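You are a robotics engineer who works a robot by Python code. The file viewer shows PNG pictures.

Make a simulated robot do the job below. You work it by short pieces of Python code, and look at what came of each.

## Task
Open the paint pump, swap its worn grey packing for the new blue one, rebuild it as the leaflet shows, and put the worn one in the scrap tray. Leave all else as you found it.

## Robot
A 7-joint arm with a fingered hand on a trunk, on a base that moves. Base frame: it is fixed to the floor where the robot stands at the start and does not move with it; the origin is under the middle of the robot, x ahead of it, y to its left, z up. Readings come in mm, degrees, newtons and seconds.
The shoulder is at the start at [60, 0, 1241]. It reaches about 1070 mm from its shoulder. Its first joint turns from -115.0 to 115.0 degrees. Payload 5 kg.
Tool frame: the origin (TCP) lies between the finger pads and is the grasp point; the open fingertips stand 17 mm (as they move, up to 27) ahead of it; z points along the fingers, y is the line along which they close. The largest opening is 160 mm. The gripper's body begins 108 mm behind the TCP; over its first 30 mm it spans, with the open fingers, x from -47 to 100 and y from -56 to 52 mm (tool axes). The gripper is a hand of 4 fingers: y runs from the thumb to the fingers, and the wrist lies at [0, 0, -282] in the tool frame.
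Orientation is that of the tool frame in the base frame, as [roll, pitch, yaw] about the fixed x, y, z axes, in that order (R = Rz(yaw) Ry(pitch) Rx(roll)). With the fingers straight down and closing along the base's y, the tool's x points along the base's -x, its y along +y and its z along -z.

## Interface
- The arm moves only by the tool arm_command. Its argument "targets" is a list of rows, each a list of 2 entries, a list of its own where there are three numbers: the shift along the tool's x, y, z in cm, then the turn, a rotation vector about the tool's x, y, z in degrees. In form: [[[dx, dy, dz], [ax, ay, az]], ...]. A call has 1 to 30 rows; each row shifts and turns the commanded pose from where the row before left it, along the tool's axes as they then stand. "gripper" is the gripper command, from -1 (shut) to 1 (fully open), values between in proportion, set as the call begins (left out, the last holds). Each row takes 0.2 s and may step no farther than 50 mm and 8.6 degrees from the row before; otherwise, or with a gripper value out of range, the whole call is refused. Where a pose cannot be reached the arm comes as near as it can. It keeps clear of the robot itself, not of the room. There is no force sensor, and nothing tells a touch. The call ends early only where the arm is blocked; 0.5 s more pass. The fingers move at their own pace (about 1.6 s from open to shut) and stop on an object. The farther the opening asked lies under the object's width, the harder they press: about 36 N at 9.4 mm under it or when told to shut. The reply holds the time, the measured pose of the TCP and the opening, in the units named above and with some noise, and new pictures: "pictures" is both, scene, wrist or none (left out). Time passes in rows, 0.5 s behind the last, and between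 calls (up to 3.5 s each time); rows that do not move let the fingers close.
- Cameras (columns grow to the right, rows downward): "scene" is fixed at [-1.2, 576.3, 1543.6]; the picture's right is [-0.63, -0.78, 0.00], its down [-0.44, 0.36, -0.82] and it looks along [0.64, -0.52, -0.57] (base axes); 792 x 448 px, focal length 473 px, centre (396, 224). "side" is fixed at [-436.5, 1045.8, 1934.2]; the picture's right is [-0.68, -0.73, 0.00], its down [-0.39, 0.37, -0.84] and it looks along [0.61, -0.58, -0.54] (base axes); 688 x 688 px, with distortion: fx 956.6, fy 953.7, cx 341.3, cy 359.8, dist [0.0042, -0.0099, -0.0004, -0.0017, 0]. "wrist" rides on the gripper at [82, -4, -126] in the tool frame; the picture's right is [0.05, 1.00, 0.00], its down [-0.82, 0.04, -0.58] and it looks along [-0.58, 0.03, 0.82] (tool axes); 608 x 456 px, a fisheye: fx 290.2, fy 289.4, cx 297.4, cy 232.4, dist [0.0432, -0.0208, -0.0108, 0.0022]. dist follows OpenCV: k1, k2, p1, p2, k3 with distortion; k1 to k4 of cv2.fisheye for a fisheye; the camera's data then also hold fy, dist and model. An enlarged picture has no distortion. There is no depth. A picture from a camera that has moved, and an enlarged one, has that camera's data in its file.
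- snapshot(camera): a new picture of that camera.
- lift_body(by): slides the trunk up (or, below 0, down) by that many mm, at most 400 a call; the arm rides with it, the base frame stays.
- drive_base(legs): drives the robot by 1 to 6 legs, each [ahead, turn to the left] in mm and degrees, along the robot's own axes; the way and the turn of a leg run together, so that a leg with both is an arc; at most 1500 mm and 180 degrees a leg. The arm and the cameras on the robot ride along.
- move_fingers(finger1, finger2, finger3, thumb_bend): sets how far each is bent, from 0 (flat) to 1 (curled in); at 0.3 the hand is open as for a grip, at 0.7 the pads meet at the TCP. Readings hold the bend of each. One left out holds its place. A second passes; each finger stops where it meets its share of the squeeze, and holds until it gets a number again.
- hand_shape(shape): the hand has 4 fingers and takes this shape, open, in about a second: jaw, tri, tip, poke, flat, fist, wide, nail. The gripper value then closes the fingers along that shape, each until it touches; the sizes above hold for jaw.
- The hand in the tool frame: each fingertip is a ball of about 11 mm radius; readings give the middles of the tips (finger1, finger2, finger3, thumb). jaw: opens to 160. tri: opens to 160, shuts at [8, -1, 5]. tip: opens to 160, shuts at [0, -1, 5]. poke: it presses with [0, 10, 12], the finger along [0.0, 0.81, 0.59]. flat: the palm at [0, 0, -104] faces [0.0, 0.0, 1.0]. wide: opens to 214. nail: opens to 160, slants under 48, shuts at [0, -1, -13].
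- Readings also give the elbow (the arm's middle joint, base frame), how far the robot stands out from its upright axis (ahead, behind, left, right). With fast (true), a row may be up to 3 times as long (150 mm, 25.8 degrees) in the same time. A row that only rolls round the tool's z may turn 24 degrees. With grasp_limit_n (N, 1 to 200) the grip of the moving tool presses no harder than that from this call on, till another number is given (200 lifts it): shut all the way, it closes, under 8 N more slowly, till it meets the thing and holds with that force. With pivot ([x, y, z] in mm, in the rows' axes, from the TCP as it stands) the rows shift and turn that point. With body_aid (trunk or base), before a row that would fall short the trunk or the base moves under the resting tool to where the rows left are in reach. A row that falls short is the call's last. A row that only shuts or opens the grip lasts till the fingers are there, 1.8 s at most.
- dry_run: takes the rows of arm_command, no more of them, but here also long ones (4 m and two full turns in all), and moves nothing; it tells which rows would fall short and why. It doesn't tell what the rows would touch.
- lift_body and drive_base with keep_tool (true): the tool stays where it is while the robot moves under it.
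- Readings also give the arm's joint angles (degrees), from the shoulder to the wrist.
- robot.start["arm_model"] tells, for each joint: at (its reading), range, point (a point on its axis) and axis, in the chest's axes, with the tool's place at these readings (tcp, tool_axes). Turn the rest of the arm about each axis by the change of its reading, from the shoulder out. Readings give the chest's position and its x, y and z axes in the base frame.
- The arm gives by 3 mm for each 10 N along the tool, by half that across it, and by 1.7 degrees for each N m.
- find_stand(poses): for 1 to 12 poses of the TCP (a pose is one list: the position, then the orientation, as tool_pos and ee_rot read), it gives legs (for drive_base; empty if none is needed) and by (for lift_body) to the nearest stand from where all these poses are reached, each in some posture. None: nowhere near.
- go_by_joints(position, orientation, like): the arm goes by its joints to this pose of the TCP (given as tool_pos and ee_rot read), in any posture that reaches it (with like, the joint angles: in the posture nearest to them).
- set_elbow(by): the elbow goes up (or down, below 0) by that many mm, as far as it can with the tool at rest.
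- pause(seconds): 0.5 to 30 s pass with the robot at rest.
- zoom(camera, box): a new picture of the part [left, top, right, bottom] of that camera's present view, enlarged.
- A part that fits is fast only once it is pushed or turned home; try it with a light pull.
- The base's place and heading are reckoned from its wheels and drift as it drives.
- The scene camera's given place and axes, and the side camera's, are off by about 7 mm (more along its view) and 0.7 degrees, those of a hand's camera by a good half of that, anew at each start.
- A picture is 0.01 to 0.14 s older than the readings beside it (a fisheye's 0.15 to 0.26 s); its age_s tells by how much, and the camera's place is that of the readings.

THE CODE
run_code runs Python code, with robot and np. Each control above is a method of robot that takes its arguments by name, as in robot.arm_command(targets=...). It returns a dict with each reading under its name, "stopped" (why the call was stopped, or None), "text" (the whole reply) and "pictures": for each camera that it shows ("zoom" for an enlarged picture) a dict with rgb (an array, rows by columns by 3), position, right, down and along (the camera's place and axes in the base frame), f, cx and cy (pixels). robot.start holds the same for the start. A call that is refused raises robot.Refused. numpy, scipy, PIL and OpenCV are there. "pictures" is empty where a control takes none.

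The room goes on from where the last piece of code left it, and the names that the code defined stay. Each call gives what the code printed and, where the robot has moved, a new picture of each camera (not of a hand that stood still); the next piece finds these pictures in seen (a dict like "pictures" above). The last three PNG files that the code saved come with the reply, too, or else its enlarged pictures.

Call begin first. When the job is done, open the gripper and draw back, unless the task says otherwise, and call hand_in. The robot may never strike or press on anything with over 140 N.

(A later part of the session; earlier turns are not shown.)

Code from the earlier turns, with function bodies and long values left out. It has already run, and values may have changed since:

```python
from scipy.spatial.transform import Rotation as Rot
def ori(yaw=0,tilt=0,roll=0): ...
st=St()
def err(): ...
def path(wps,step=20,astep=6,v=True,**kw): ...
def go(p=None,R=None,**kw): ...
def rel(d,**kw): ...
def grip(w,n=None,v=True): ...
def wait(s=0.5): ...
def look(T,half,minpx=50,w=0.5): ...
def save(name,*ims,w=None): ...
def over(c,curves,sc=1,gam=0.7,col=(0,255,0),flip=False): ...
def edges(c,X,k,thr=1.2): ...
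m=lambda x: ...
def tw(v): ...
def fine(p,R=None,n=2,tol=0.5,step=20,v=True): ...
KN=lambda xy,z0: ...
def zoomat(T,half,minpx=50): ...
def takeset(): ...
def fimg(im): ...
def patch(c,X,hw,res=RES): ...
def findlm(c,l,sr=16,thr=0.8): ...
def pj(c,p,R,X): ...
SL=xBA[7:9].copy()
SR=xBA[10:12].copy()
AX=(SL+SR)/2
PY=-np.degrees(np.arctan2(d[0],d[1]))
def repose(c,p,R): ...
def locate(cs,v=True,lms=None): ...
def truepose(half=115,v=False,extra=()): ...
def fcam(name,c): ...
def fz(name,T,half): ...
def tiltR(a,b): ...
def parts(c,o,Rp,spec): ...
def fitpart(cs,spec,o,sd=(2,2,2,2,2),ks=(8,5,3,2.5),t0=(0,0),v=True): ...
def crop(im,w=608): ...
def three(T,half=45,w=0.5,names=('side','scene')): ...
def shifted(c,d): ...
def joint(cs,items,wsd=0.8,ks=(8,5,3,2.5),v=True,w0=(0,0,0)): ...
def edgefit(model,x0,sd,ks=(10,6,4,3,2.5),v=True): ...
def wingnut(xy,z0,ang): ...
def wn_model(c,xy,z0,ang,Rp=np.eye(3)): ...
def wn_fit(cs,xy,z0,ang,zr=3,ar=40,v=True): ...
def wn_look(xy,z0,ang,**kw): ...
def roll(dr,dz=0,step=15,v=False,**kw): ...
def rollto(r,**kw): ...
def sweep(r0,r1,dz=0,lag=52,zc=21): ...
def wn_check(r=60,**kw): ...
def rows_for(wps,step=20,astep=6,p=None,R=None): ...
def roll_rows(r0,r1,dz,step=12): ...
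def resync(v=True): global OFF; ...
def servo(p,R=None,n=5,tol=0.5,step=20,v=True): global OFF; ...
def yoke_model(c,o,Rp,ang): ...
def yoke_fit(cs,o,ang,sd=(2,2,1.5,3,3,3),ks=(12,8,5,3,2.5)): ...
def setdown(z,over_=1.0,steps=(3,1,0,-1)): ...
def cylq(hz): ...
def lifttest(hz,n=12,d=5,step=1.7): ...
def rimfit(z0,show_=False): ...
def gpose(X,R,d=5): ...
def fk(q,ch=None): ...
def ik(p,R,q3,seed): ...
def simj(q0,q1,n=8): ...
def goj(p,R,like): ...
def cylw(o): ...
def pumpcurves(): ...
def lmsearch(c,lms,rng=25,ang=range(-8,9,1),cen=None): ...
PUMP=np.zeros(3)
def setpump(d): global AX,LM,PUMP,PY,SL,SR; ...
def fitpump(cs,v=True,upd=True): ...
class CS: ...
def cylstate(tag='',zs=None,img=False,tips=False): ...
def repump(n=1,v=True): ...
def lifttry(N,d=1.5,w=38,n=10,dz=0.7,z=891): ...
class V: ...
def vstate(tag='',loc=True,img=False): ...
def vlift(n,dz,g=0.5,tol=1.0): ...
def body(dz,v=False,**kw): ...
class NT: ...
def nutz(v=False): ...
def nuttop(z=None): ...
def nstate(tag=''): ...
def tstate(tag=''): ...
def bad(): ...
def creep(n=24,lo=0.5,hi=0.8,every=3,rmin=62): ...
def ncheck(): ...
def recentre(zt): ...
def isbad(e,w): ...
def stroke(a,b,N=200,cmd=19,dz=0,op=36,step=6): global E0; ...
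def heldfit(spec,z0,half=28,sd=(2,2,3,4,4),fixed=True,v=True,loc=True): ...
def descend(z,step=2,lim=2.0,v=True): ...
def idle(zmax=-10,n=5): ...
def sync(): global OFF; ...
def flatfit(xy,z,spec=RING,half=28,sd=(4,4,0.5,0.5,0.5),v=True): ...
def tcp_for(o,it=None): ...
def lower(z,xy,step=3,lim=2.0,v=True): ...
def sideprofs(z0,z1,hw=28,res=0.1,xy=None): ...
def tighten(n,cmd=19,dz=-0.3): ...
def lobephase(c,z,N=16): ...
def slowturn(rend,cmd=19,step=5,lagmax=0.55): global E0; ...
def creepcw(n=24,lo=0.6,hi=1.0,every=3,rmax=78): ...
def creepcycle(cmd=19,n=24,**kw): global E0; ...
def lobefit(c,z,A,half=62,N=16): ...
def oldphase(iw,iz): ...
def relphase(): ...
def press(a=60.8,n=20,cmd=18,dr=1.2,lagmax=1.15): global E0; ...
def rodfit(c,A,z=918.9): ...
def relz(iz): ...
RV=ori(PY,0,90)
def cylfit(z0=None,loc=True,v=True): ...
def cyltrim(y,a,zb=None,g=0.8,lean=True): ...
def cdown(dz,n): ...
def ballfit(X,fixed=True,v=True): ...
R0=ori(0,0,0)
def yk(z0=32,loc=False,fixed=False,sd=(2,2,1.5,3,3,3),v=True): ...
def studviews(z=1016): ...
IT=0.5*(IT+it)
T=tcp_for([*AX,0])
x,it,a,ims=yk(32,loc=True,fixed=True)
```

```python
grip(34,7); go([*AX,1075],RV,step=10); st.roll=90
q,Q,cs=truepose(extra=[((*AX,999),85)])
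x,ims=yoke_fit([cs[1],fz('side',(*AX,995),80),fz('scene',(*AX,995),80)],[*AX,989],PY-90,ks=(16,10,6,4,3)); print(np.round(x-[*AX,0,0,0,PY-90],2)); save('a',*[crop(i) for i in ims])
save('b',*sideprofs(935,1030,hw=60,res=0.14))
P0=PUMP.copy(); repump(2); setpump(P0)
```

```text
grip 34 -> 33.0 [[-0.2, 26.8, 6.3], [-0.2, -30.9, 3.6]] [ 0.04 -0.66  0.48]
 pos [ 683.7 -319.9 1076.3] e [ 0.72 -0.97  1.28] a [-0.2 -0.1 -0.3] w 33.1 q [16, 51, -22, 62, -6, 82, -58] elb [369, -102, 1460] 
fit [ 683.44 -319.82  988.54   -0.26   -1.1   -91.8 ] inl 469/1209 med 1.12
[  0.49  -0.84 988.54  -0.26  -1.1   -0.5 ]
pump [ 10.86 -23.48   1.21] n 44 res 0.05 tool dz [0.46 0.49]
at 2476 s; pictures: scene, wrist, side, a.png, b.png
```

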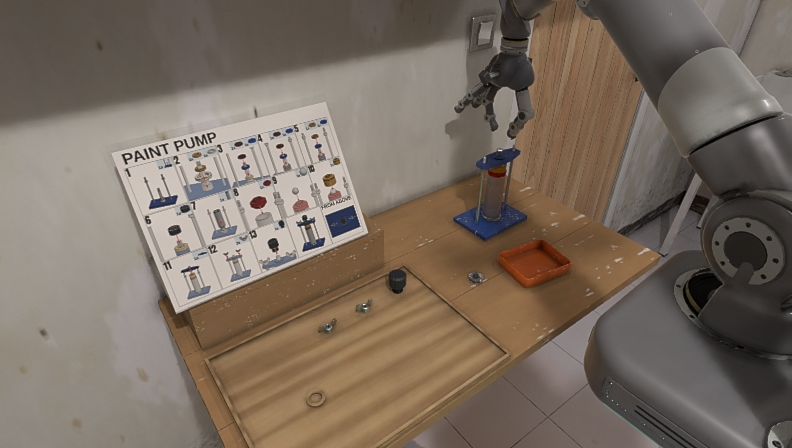

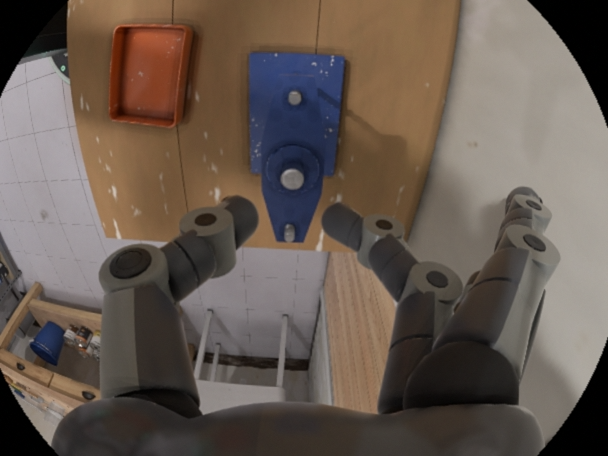

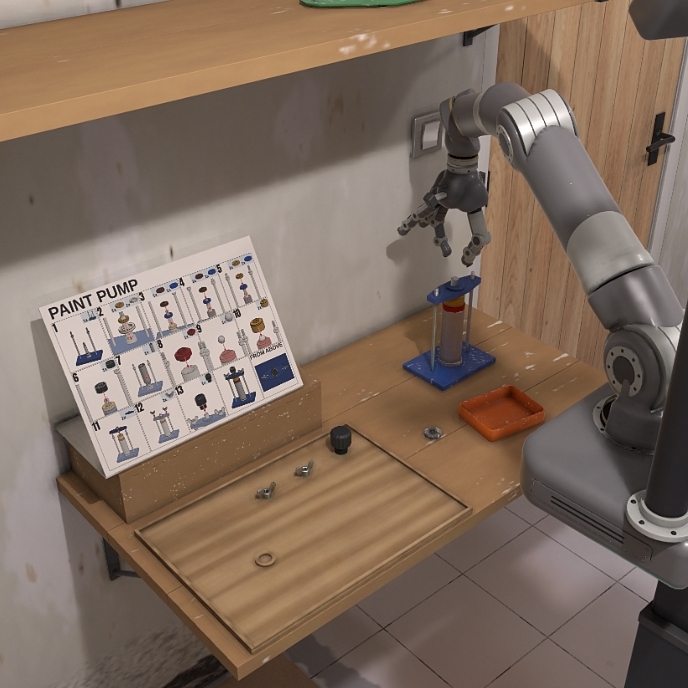

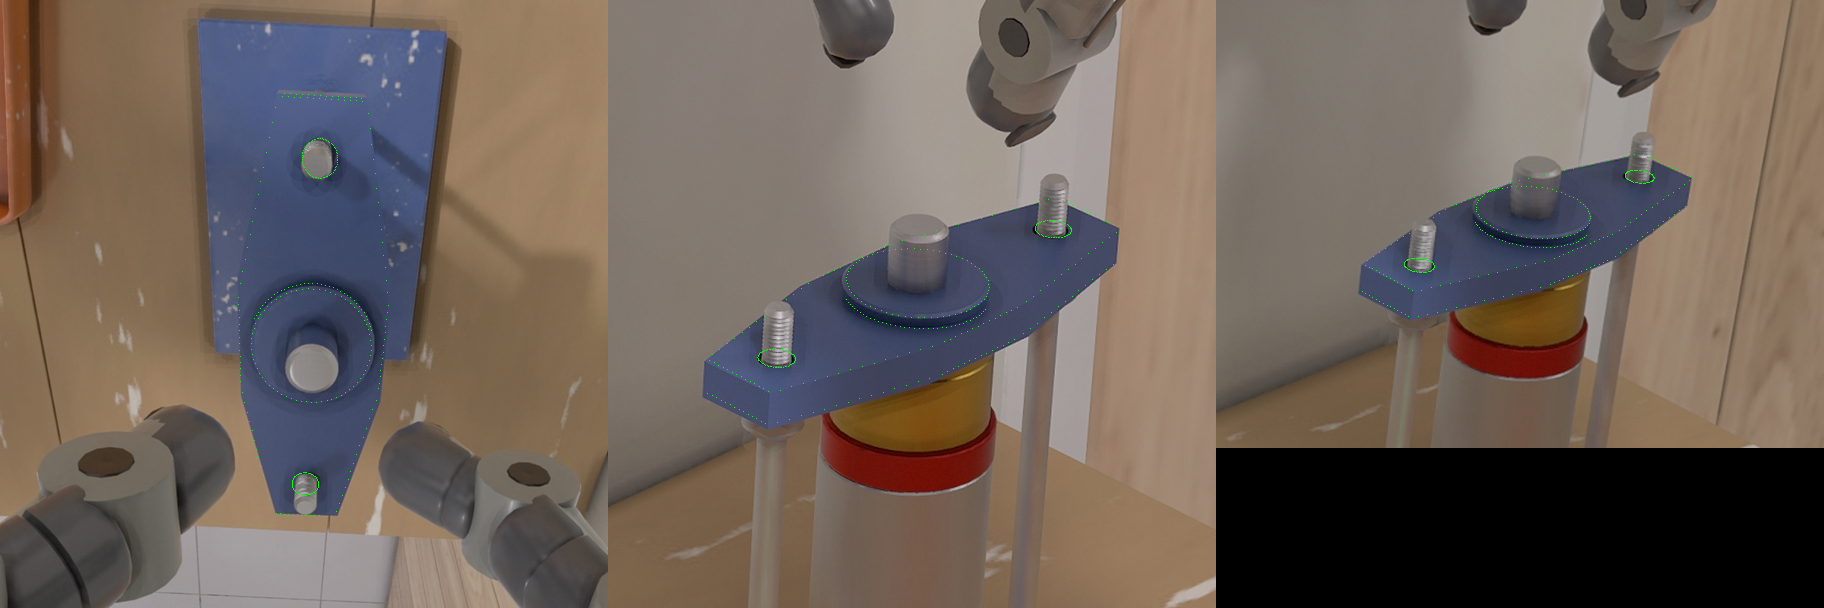

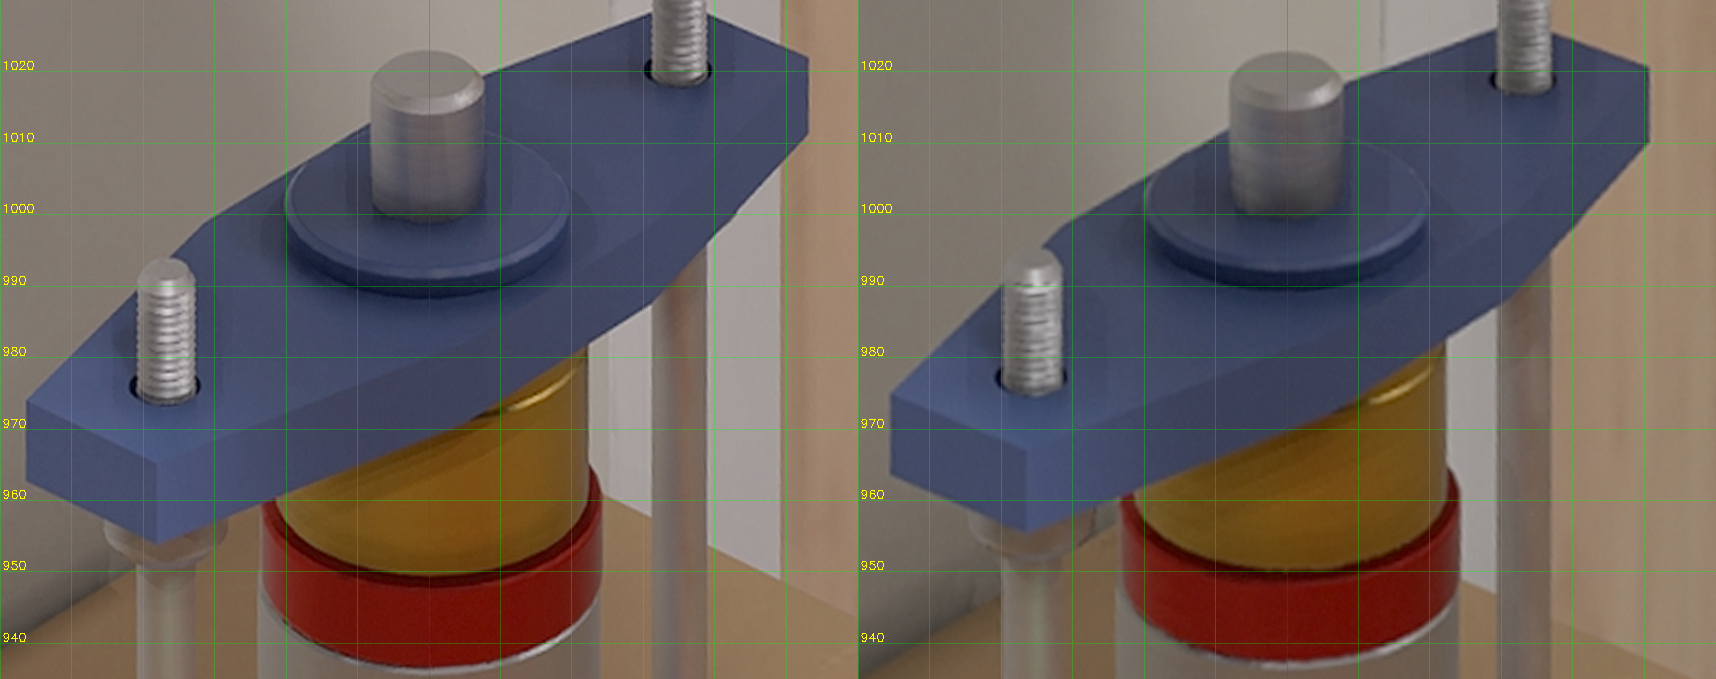

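```python
grip(55,7)
def wnflat(xy,z0,ang,fixed=True,sd=(3,3,1,8),v=True,zr=0):
    T=np.r_[xy,z0+12]; cs=[look(T,32,minpx=40)]+([fz('side',T,40),fz('scene',T,40)] if fixed else [])
    def m(x):
        cc=[shifted(cs[0],x[4:])]+cs[1:]; return [(c,X) for c in cc for X in wn_model(c,x[:2],x[2],x[3])]
    x=edgefit(m,[*xy,z0,ang,0,0,0],[*sd,1,1,1],ks=(20,12,8,5,3),v=False); mm=m(x)
    it=cs[0]['tR'].T@(x[:3]-cs[0]['tp']-x[4:])
    if v: print('wn',np.round(x[:4],1),'in tool',np.round(it,1),'off',np.round(x[4:],1),'w',st.r['width'])
    cc=[shifted(cs[0],x[4:])]+cs[1:]
    return x[:4],it,[crop(over(c,wn_model(c,x[:2],x[2],x[3]))) for c in cc]
WR=np.array([615.5,249.3])
path([([570,-250,1065],None),([520,0,980],ori(0,0,40)),([590,220,910],R0),([*WR,865],R0)],step=25); st.roll=0
x,it,ims=wnflat(WR,807.7,90); save('a',*ims)
```

```text
grip 55 -> 54.2 [[0.6, 37.4, 5.7], [0.2, -40.4, 4.5]] [ 0.62 -0.97  0.78]
 pos [614.4 249.9 864.2] e [-1.09  0.64 -0.82] a [-0.4 -0.   0.1] w 54.6 q [-23, 55, 2, 88, -14, 44, -75] elb [372, 137, 1434] 
wn [616.9 250.4 808.5  88.9] in tool [-1.7  0.7 55.4] off [ 0.6  0.3 -0.4] w 54.6
at 2483 s; pictures: scene, wrist, side, a.png
```

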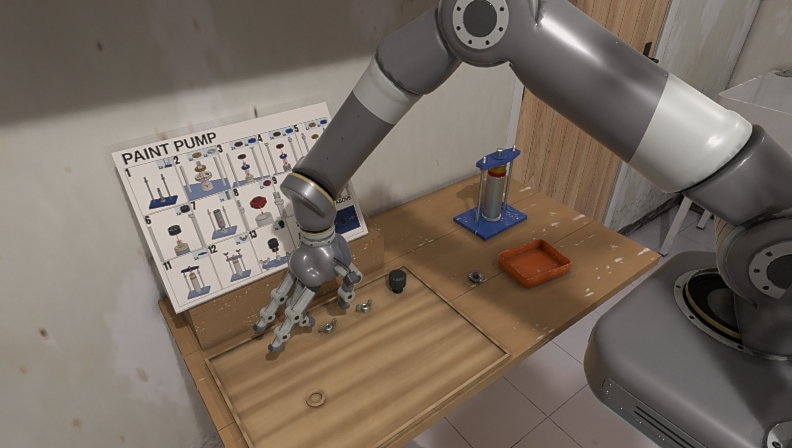

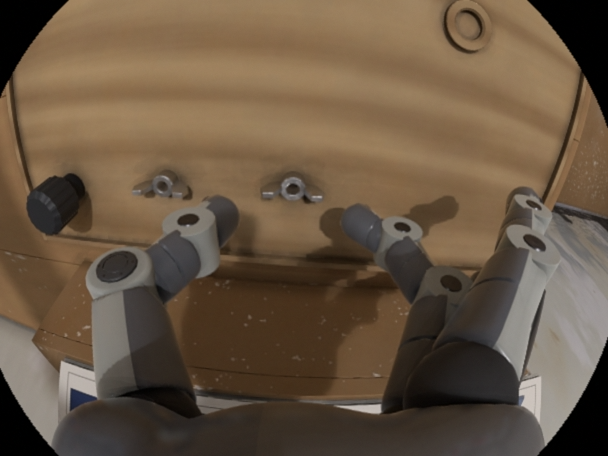

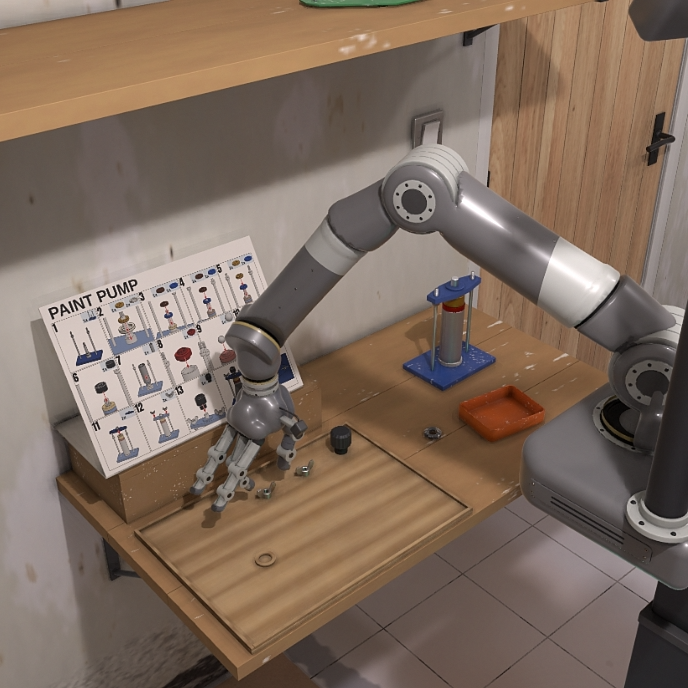

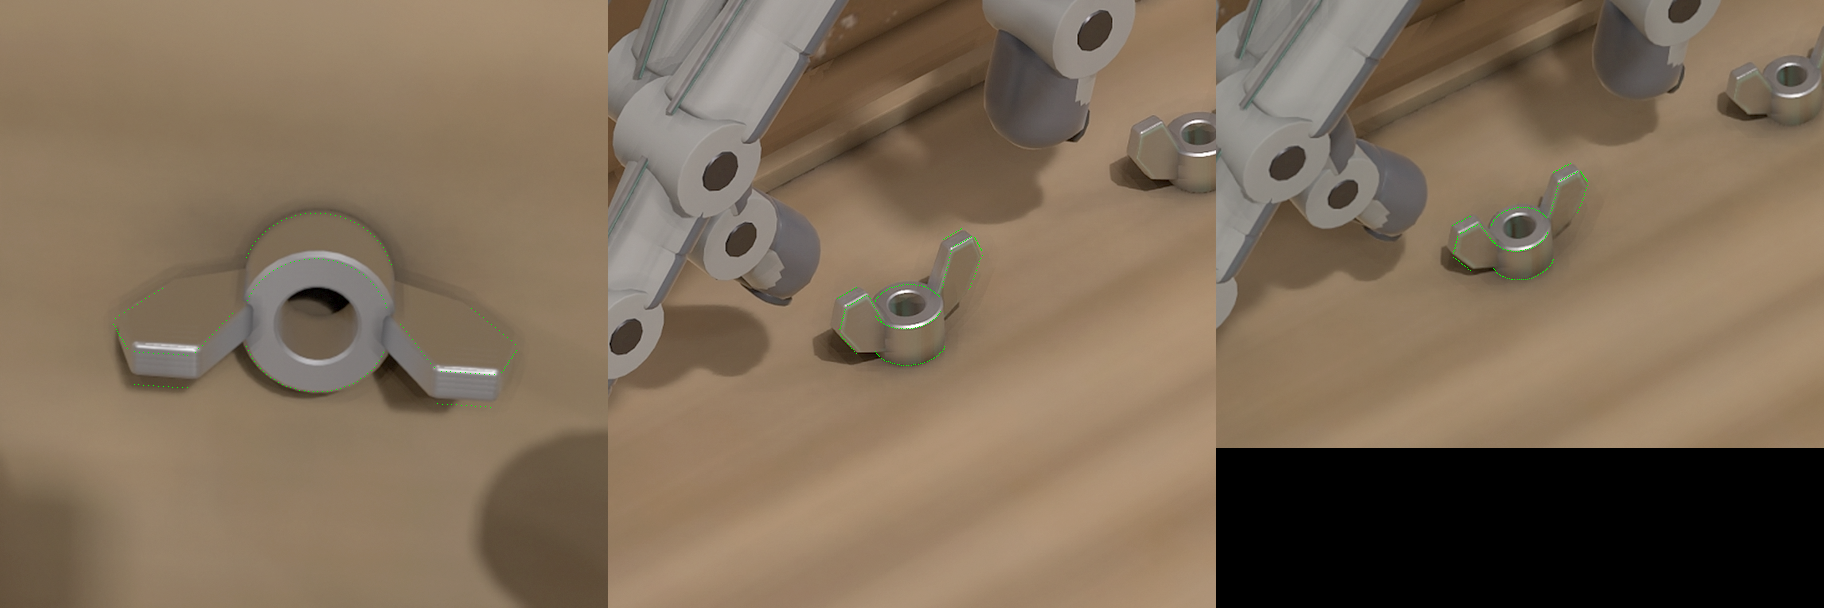

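```python
def wnpick(x,it):
    go(st.p+st.R@[it[0],it[1]+1.0,it[2]-26],ori(x[3]-90,0,0),step=8,v=False)
    x,it,ims=wnflat(x[:2],807.8,x[3])
    rel(st.R@[it[0]*0.8,(it[1]+1.0)*0.8,it[2]-22.0],step=3,v=False)
    x,it,ims=wnflat(x[:2],807.8,x[3])
    if max(abs(it[0]),abs(it[1]+1.0),abs(it[2]-22))>0.6:
        rel(st.R@[it[0]*0.8,(it[1]+1.0)*0.8,(it[2]-22.0)*0.8],v=False); x,it,ims=wnflat(x[:2],807.8,x[3])
    grip(45,5); grip(30,5); wait(0.5); grip(30,7); print(st.r['width'])
    rel([0,0,15],step=4,v=False); o=tw((0,-0.5,22)); x,it,ims=wnflat(o[:2],o[2],x[3],sd=(2,2,2,5)); wait(1.0)
    x,it,ims=wnflat(x[:2],x[2],x[3],sd=(2,2,2,5)); return x,it,ims
x,it,ims=wnpick(x,it); save('a',*ims)
```

```text
wn [617.6 250.  807.7  88.9] in tool [ 0.1 -1.8 28.6] off [0.4 0.1 0.6] w 54.6
wn [617.2 250.1 808.   88.1] in tool [ 0.4 -1.1 20.6] off [-0.8 -0.8 -0.5] w 54.6
wn [617.7 249.9 807.6  89.1] in tool [-0.1 -1.3 23.1] off [-0.3  0.1  0.2] w 54.6
grip 45 -> 44.9 [[0.0, 31.8, 6.3], [0.0, -34.9, 4.0]] [1.11 0.94 0.18]
grip 30 -> 38.2 [[-0.3, 27.4, 6.3], [0.3, -31.2, 4.2]] [1.11 0.94 0.18]
grip 30 -> 37.6 [[-0.3, 27.4, 6.3], [0.3, -31.2, 4.2]] [1.11 0.94 0.28]
37.6
wn [617.1 250.1 823.5  86.3] in tool [-0.  -0.6 23.3] off [ 0.5 -0.2  0.9] w 37.6
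wn [617.3 249.9 823.2  86.3] in tool [-0.2 -0.6 23.6] off [ 0.6 -0.3  1. ] w 37.6
at 2494 s; pictures: scene, wrist, side, a.png
```

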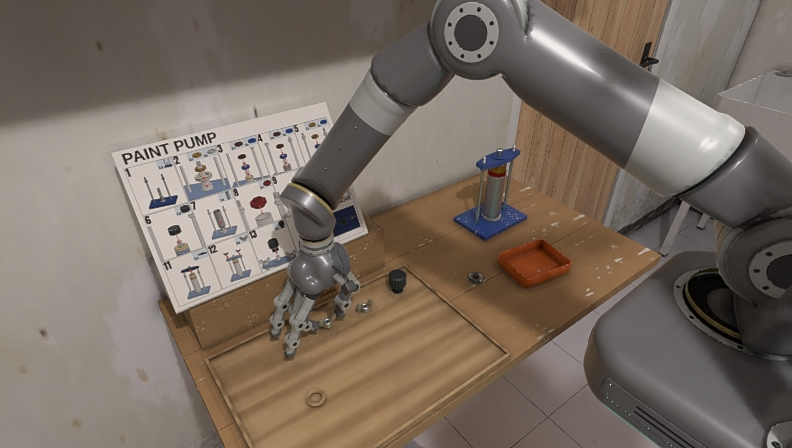

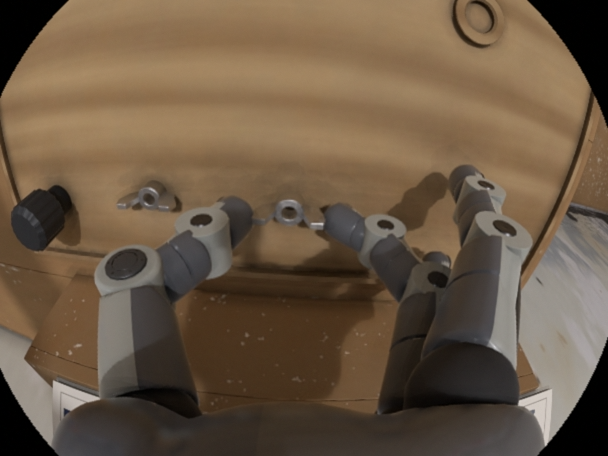

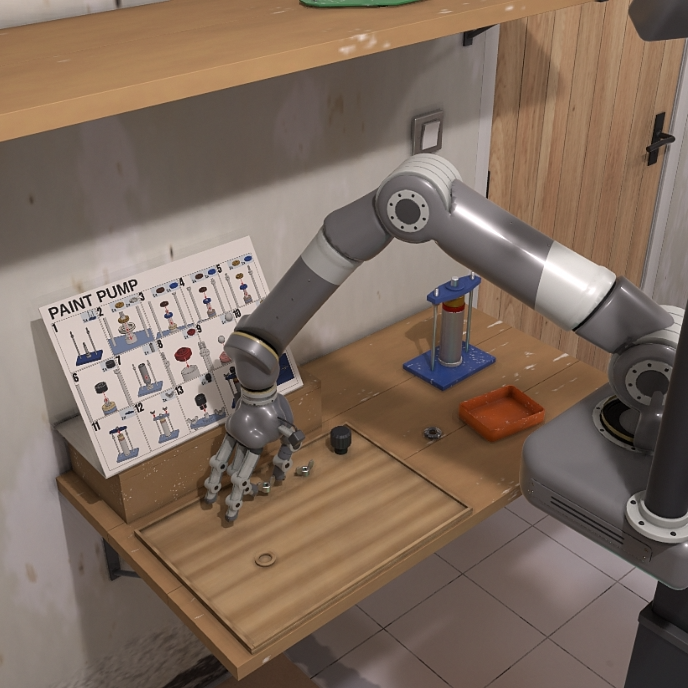

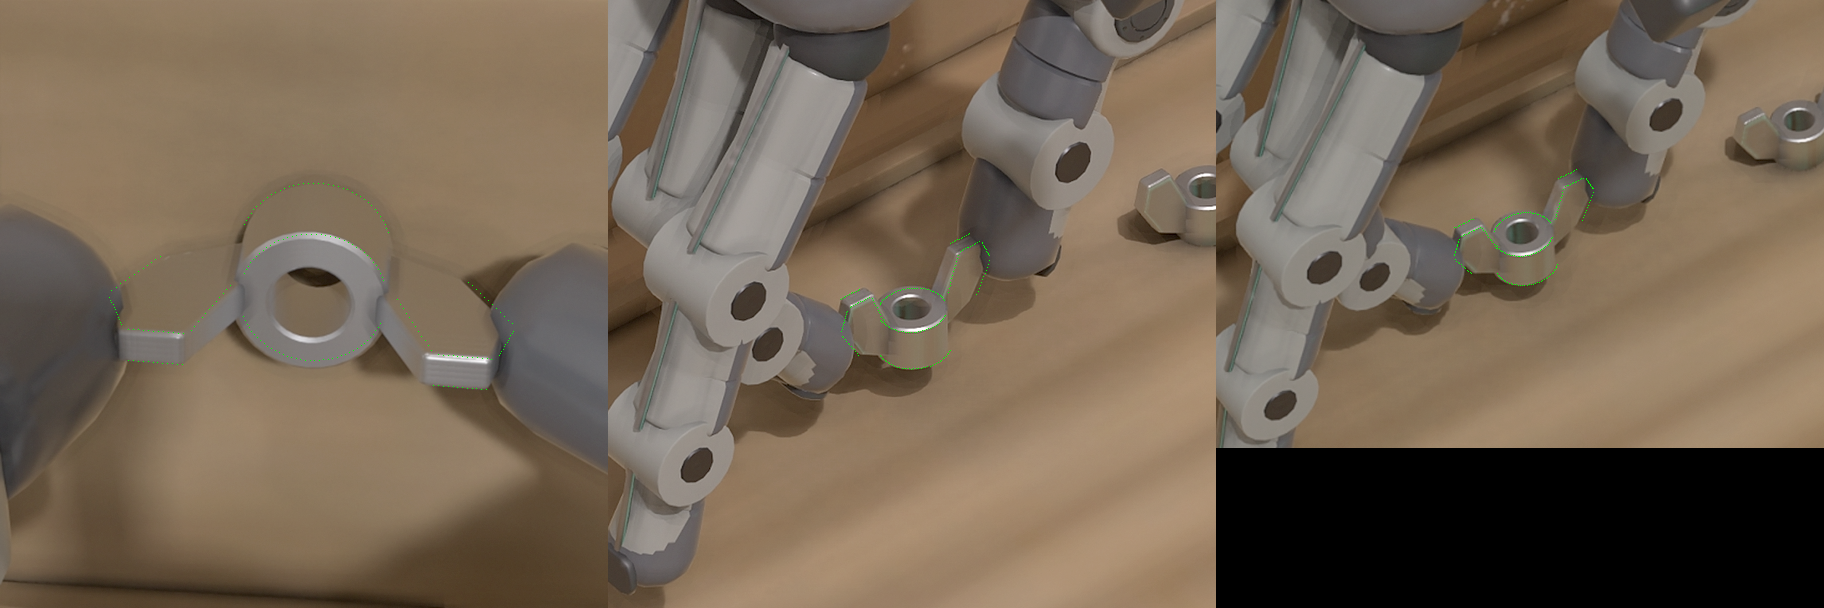

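```python
def wnheld(S,z0=23,v=True):
    q,Q,cs=truepose(extra=[(tw((0,0,z0-12)),32)]); o=q+Q@[0,-0.6,z0]; ang=np.degrees(np.arctan2(Q[1,1],Q[0,1]))
    cs=[cs[1],fz('side',o+[0,0,8],40),fz('scene',o+[0,0,8],40)]
    def m(x):
        cc=[shifted(cs[0],x[6:])]+cs[1:]; return [(c,X) for c in cc for X in wn_model(c,x[:2],x[2],x[3],tiltR(*x[4:6]))]
    x=edgefit(m,[*o,ang,0,0,0,0,0],[2,2,2,5,4,4,.3,.3,.3],ks=(16,10,6,4,3),v=False)
    it=Q.T@(x[:3]-q-x[6:]); a=tiltR(*x[4:6])[:,2]
    if v: print('wn',np.round(x[:3]-[*S,0],1),'dang %.1f'%(x[3]-ang),'lean',np.round(np.degrees(a[:2]),1),'in tool',np.round(it,1),'off',np.round(x[6:],1),'w',st.r['width'])
    cc=[shifted(cs[0],x[6:])]+cs[1:]
    return x,it,a,[crop(over(c,wn_model(c,x[:2],x[2],x[3],tiltR(*x[4:6])))) for c in cc]
path([([600,240,900],None),([510,0,1000],ori(0,0,40)),([570,-280,1065],RV),([*SR,1065],RV)],step=18,astep=5); st.roll=90
go([*SR,1046],step=6)
x,it,a,ims=wnheld(SR); save('a',*ims); save('b',*sideprofs(990,1055,xy=SR))
```

```text
pos [ 682.4 -373.8 1065.1] e [0.67 0.09 0.08] a [ 0.   0.1 -0.1] w 37.0 q [21, 57, -23, 53, -6, 87, -64] elb [378, -135, 1428] 
 pos [ 681.1 -374.2 1047.3] e [-0.63 -0.31  1.28] a [-0.1  0.  -0.2] w 37.0 q [21, 58, -22, 55, -4, 84, -63] elb [380, -138, 1420] 
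wn [  -0.2    0.4 1026.6] dang -2.1 lean [-1.8  2.2] in tool [ 0.5  0.3 21.3] off [-0.2 -0.2  0.1] w 37.0
at 2505 s; pictures: scene, wrist, side, a.png, b.png
```

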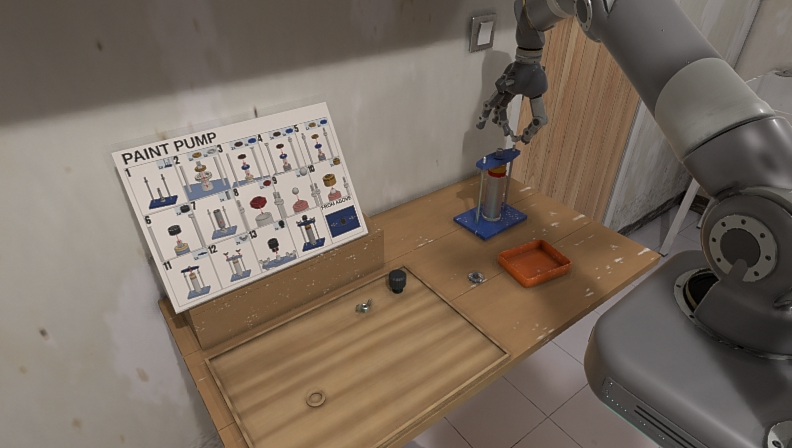

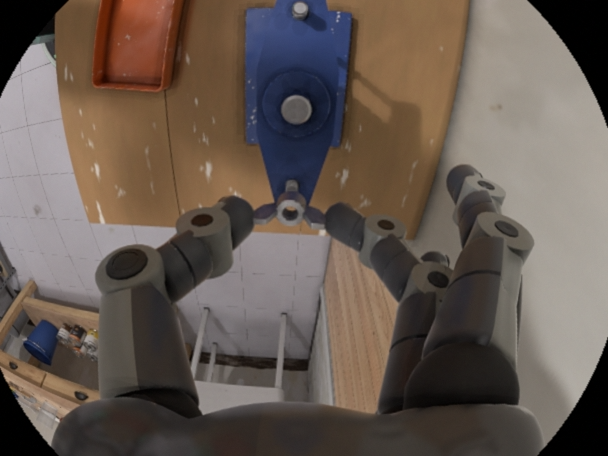

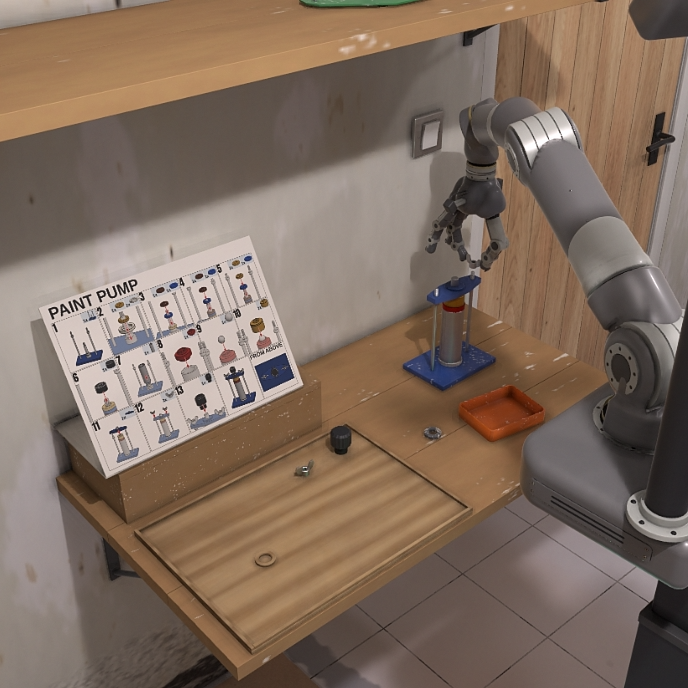

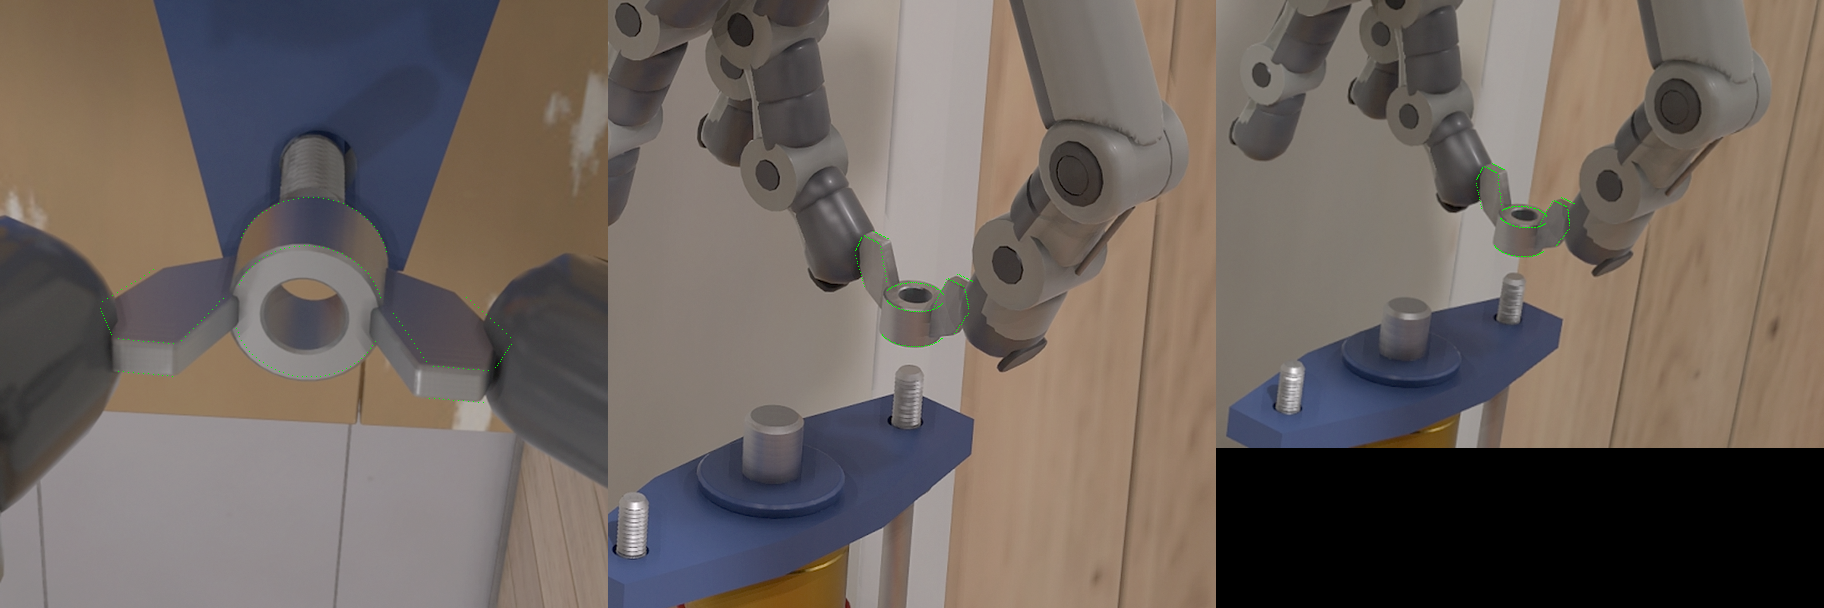

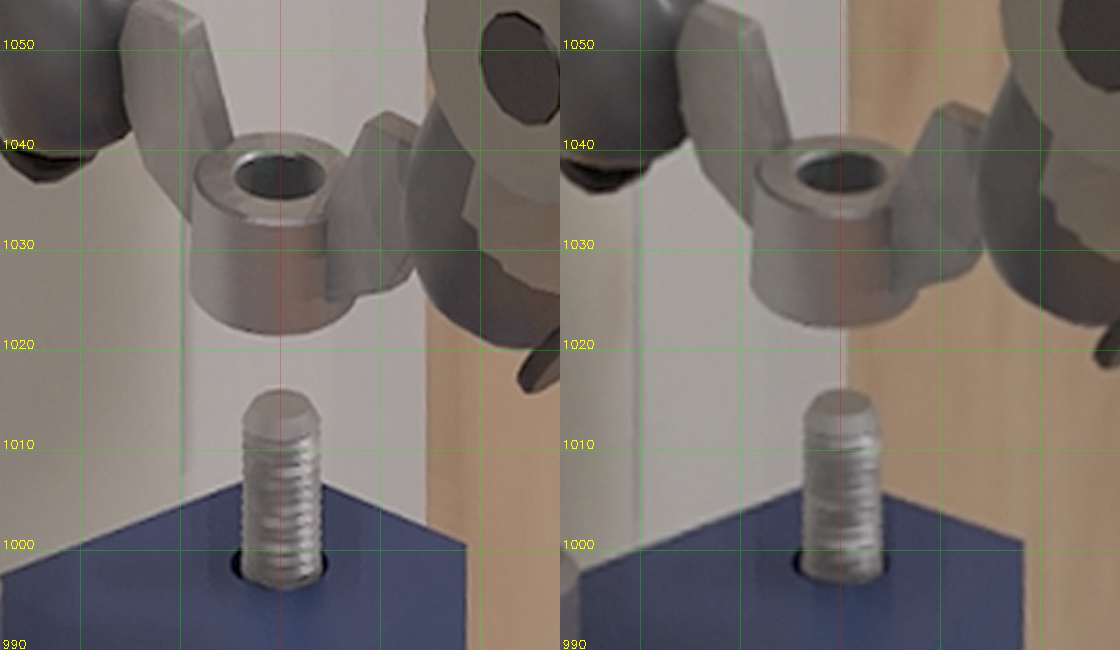

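```python
def wntrim(S,x,it,a,zb,g=0.8,gl=0.7):
    Rc=Rot.from_rotvec(np.cross(a,[0,0,1])*gl).as_matrix(); b=st.p+st.R@it
    d=np.r_[(S-x[:2])*g,zb-x[2]]
    go(b+d+Rc@(st.p-b),Rc@st.R,step=3,v=False)
S=SR+[-0.1,-0.1]
wntrim(S,x,it,a,1017); x,it,a,ims=wnheld(S,21.5)
for i in range(3):
    if np.abs(x[:2]-S).max()<0.4: break
    wntrim(S,x,it,a,1016.5,g=0.6,gl=0); x,it,a,ims=wnheld(S,21.5)
save('a',*ims); save('b',*sideprofs(990,1045,xy=SR))
```

```text
wn [   0.7    0.5 1016.8] dang -1.8 lean [-0.8  0.8] in tool [ 0.5  0.3 21.1] off [-0.2 -0.2  0.1] w 37.0
wn [   0.8    0.5 1015.5] dang -1.9 lean [-0.6  0.6] in tool [ 0.4  0.3 21.3] off [-0.2 -0.2  0. ] w 37.0
wn [   0.3    1.  1016.4] dang -1.7 lean [-0.9  0.7] in tool [ 0.5  0.3 21.2] off [-0.2 -0.2  0.1] w 37.0
wn [  -0.3    0.  1016. ] dang -1.8 lean [-0.7  0.8] in tool [ 0.5  0.3 21.1] off [-0.2 -0.2  0.1] w 37.0
at 2510 s; pictures: scene, wrist, side, a.png, b.png
```

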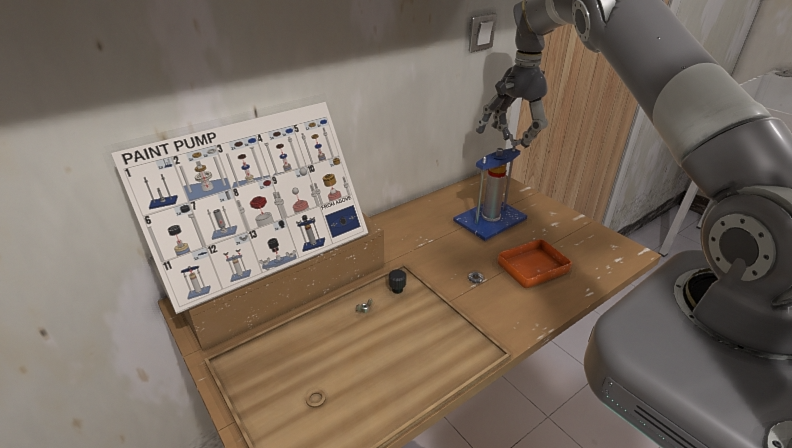

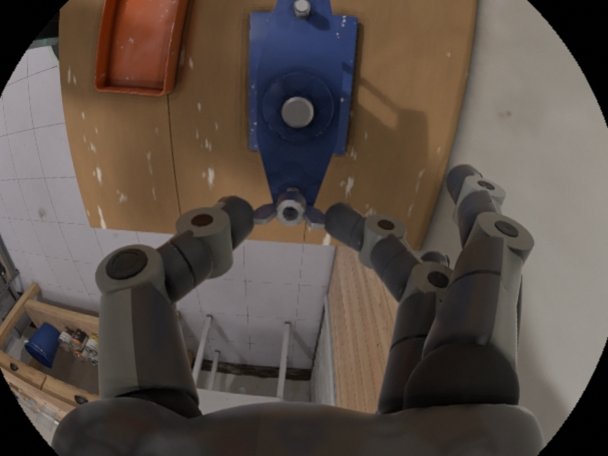

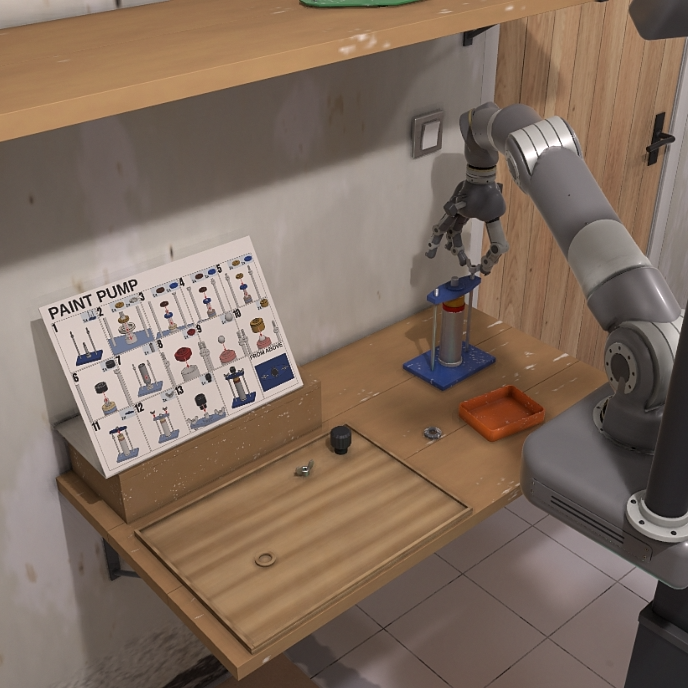

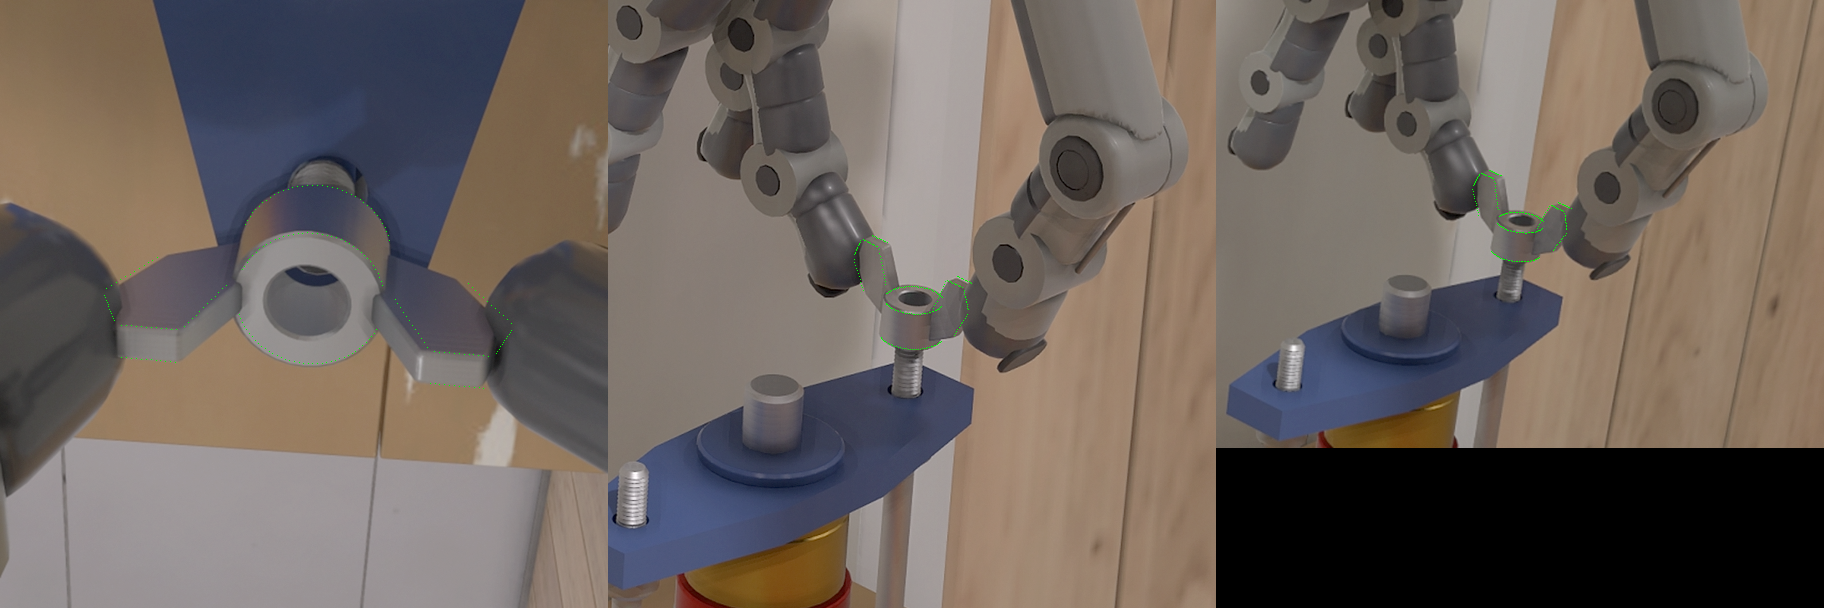

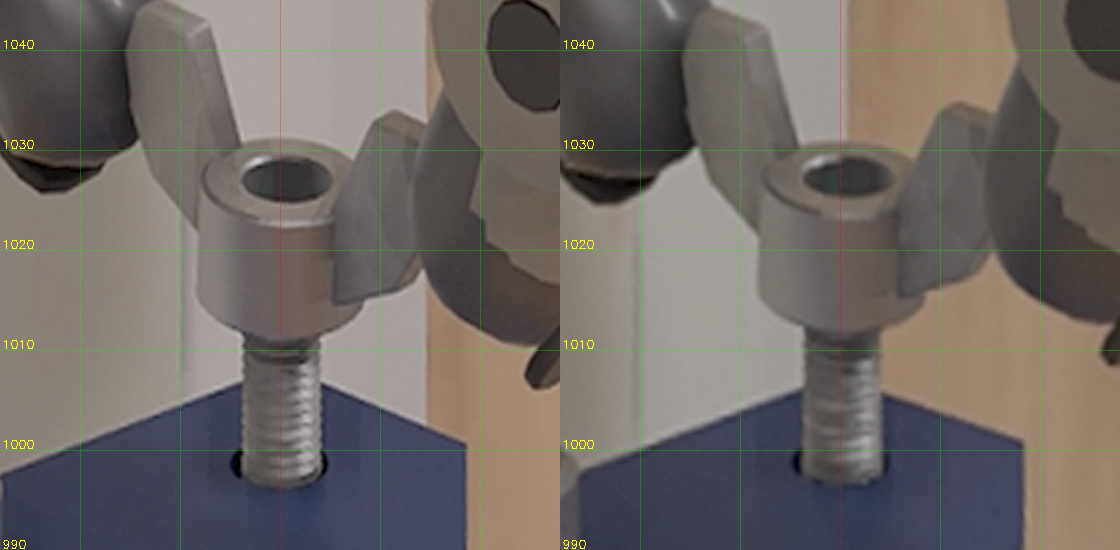

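```python
def wndown(S,x,it):
    tot=0
    while x[2]>1004.6 and tot<14:
        d=min(3,x[2]-1003.8); z0=it[2]; body(-d); tot+=d; x,it,a,ims=wnheld(S,it[2])
        if z0-it[2]>1.5 or np.abs(np.degrees(a[:2])).max()>5 or st.r['width']<34: print('snag?'); break
    return x,it,ims,tot
x,it,ims,tot=wndown(SR,x,it); save('a',*ims); save('b',*sideprofs(990,1040,xy=SR))
```

```text
wn [  -0.3   -0.2 1013.9] dang -1.8 lean [-0.7  0.9] in tool [ 0.5  0.3 21.1] off [-0.2 -0.2  0.1] w 37.0
wn [  -0.2   -0.3 1010.5] dang -1.8 lean [-0.8  0.8] in tool [ 0.5  0.3 21.1] off [-0.2 -0.1  0. ] w 37.0
wn [  -0.    -0.5 1007.3] dang 1.9 lean [-7.9 -0.4] in tool [ 0.2  1.3 21.4] off [-0.1 -0.1  0. ] w 32.6
snag?
at 2514 s; pictures: scene, wrist, side, a.png, b.png
```

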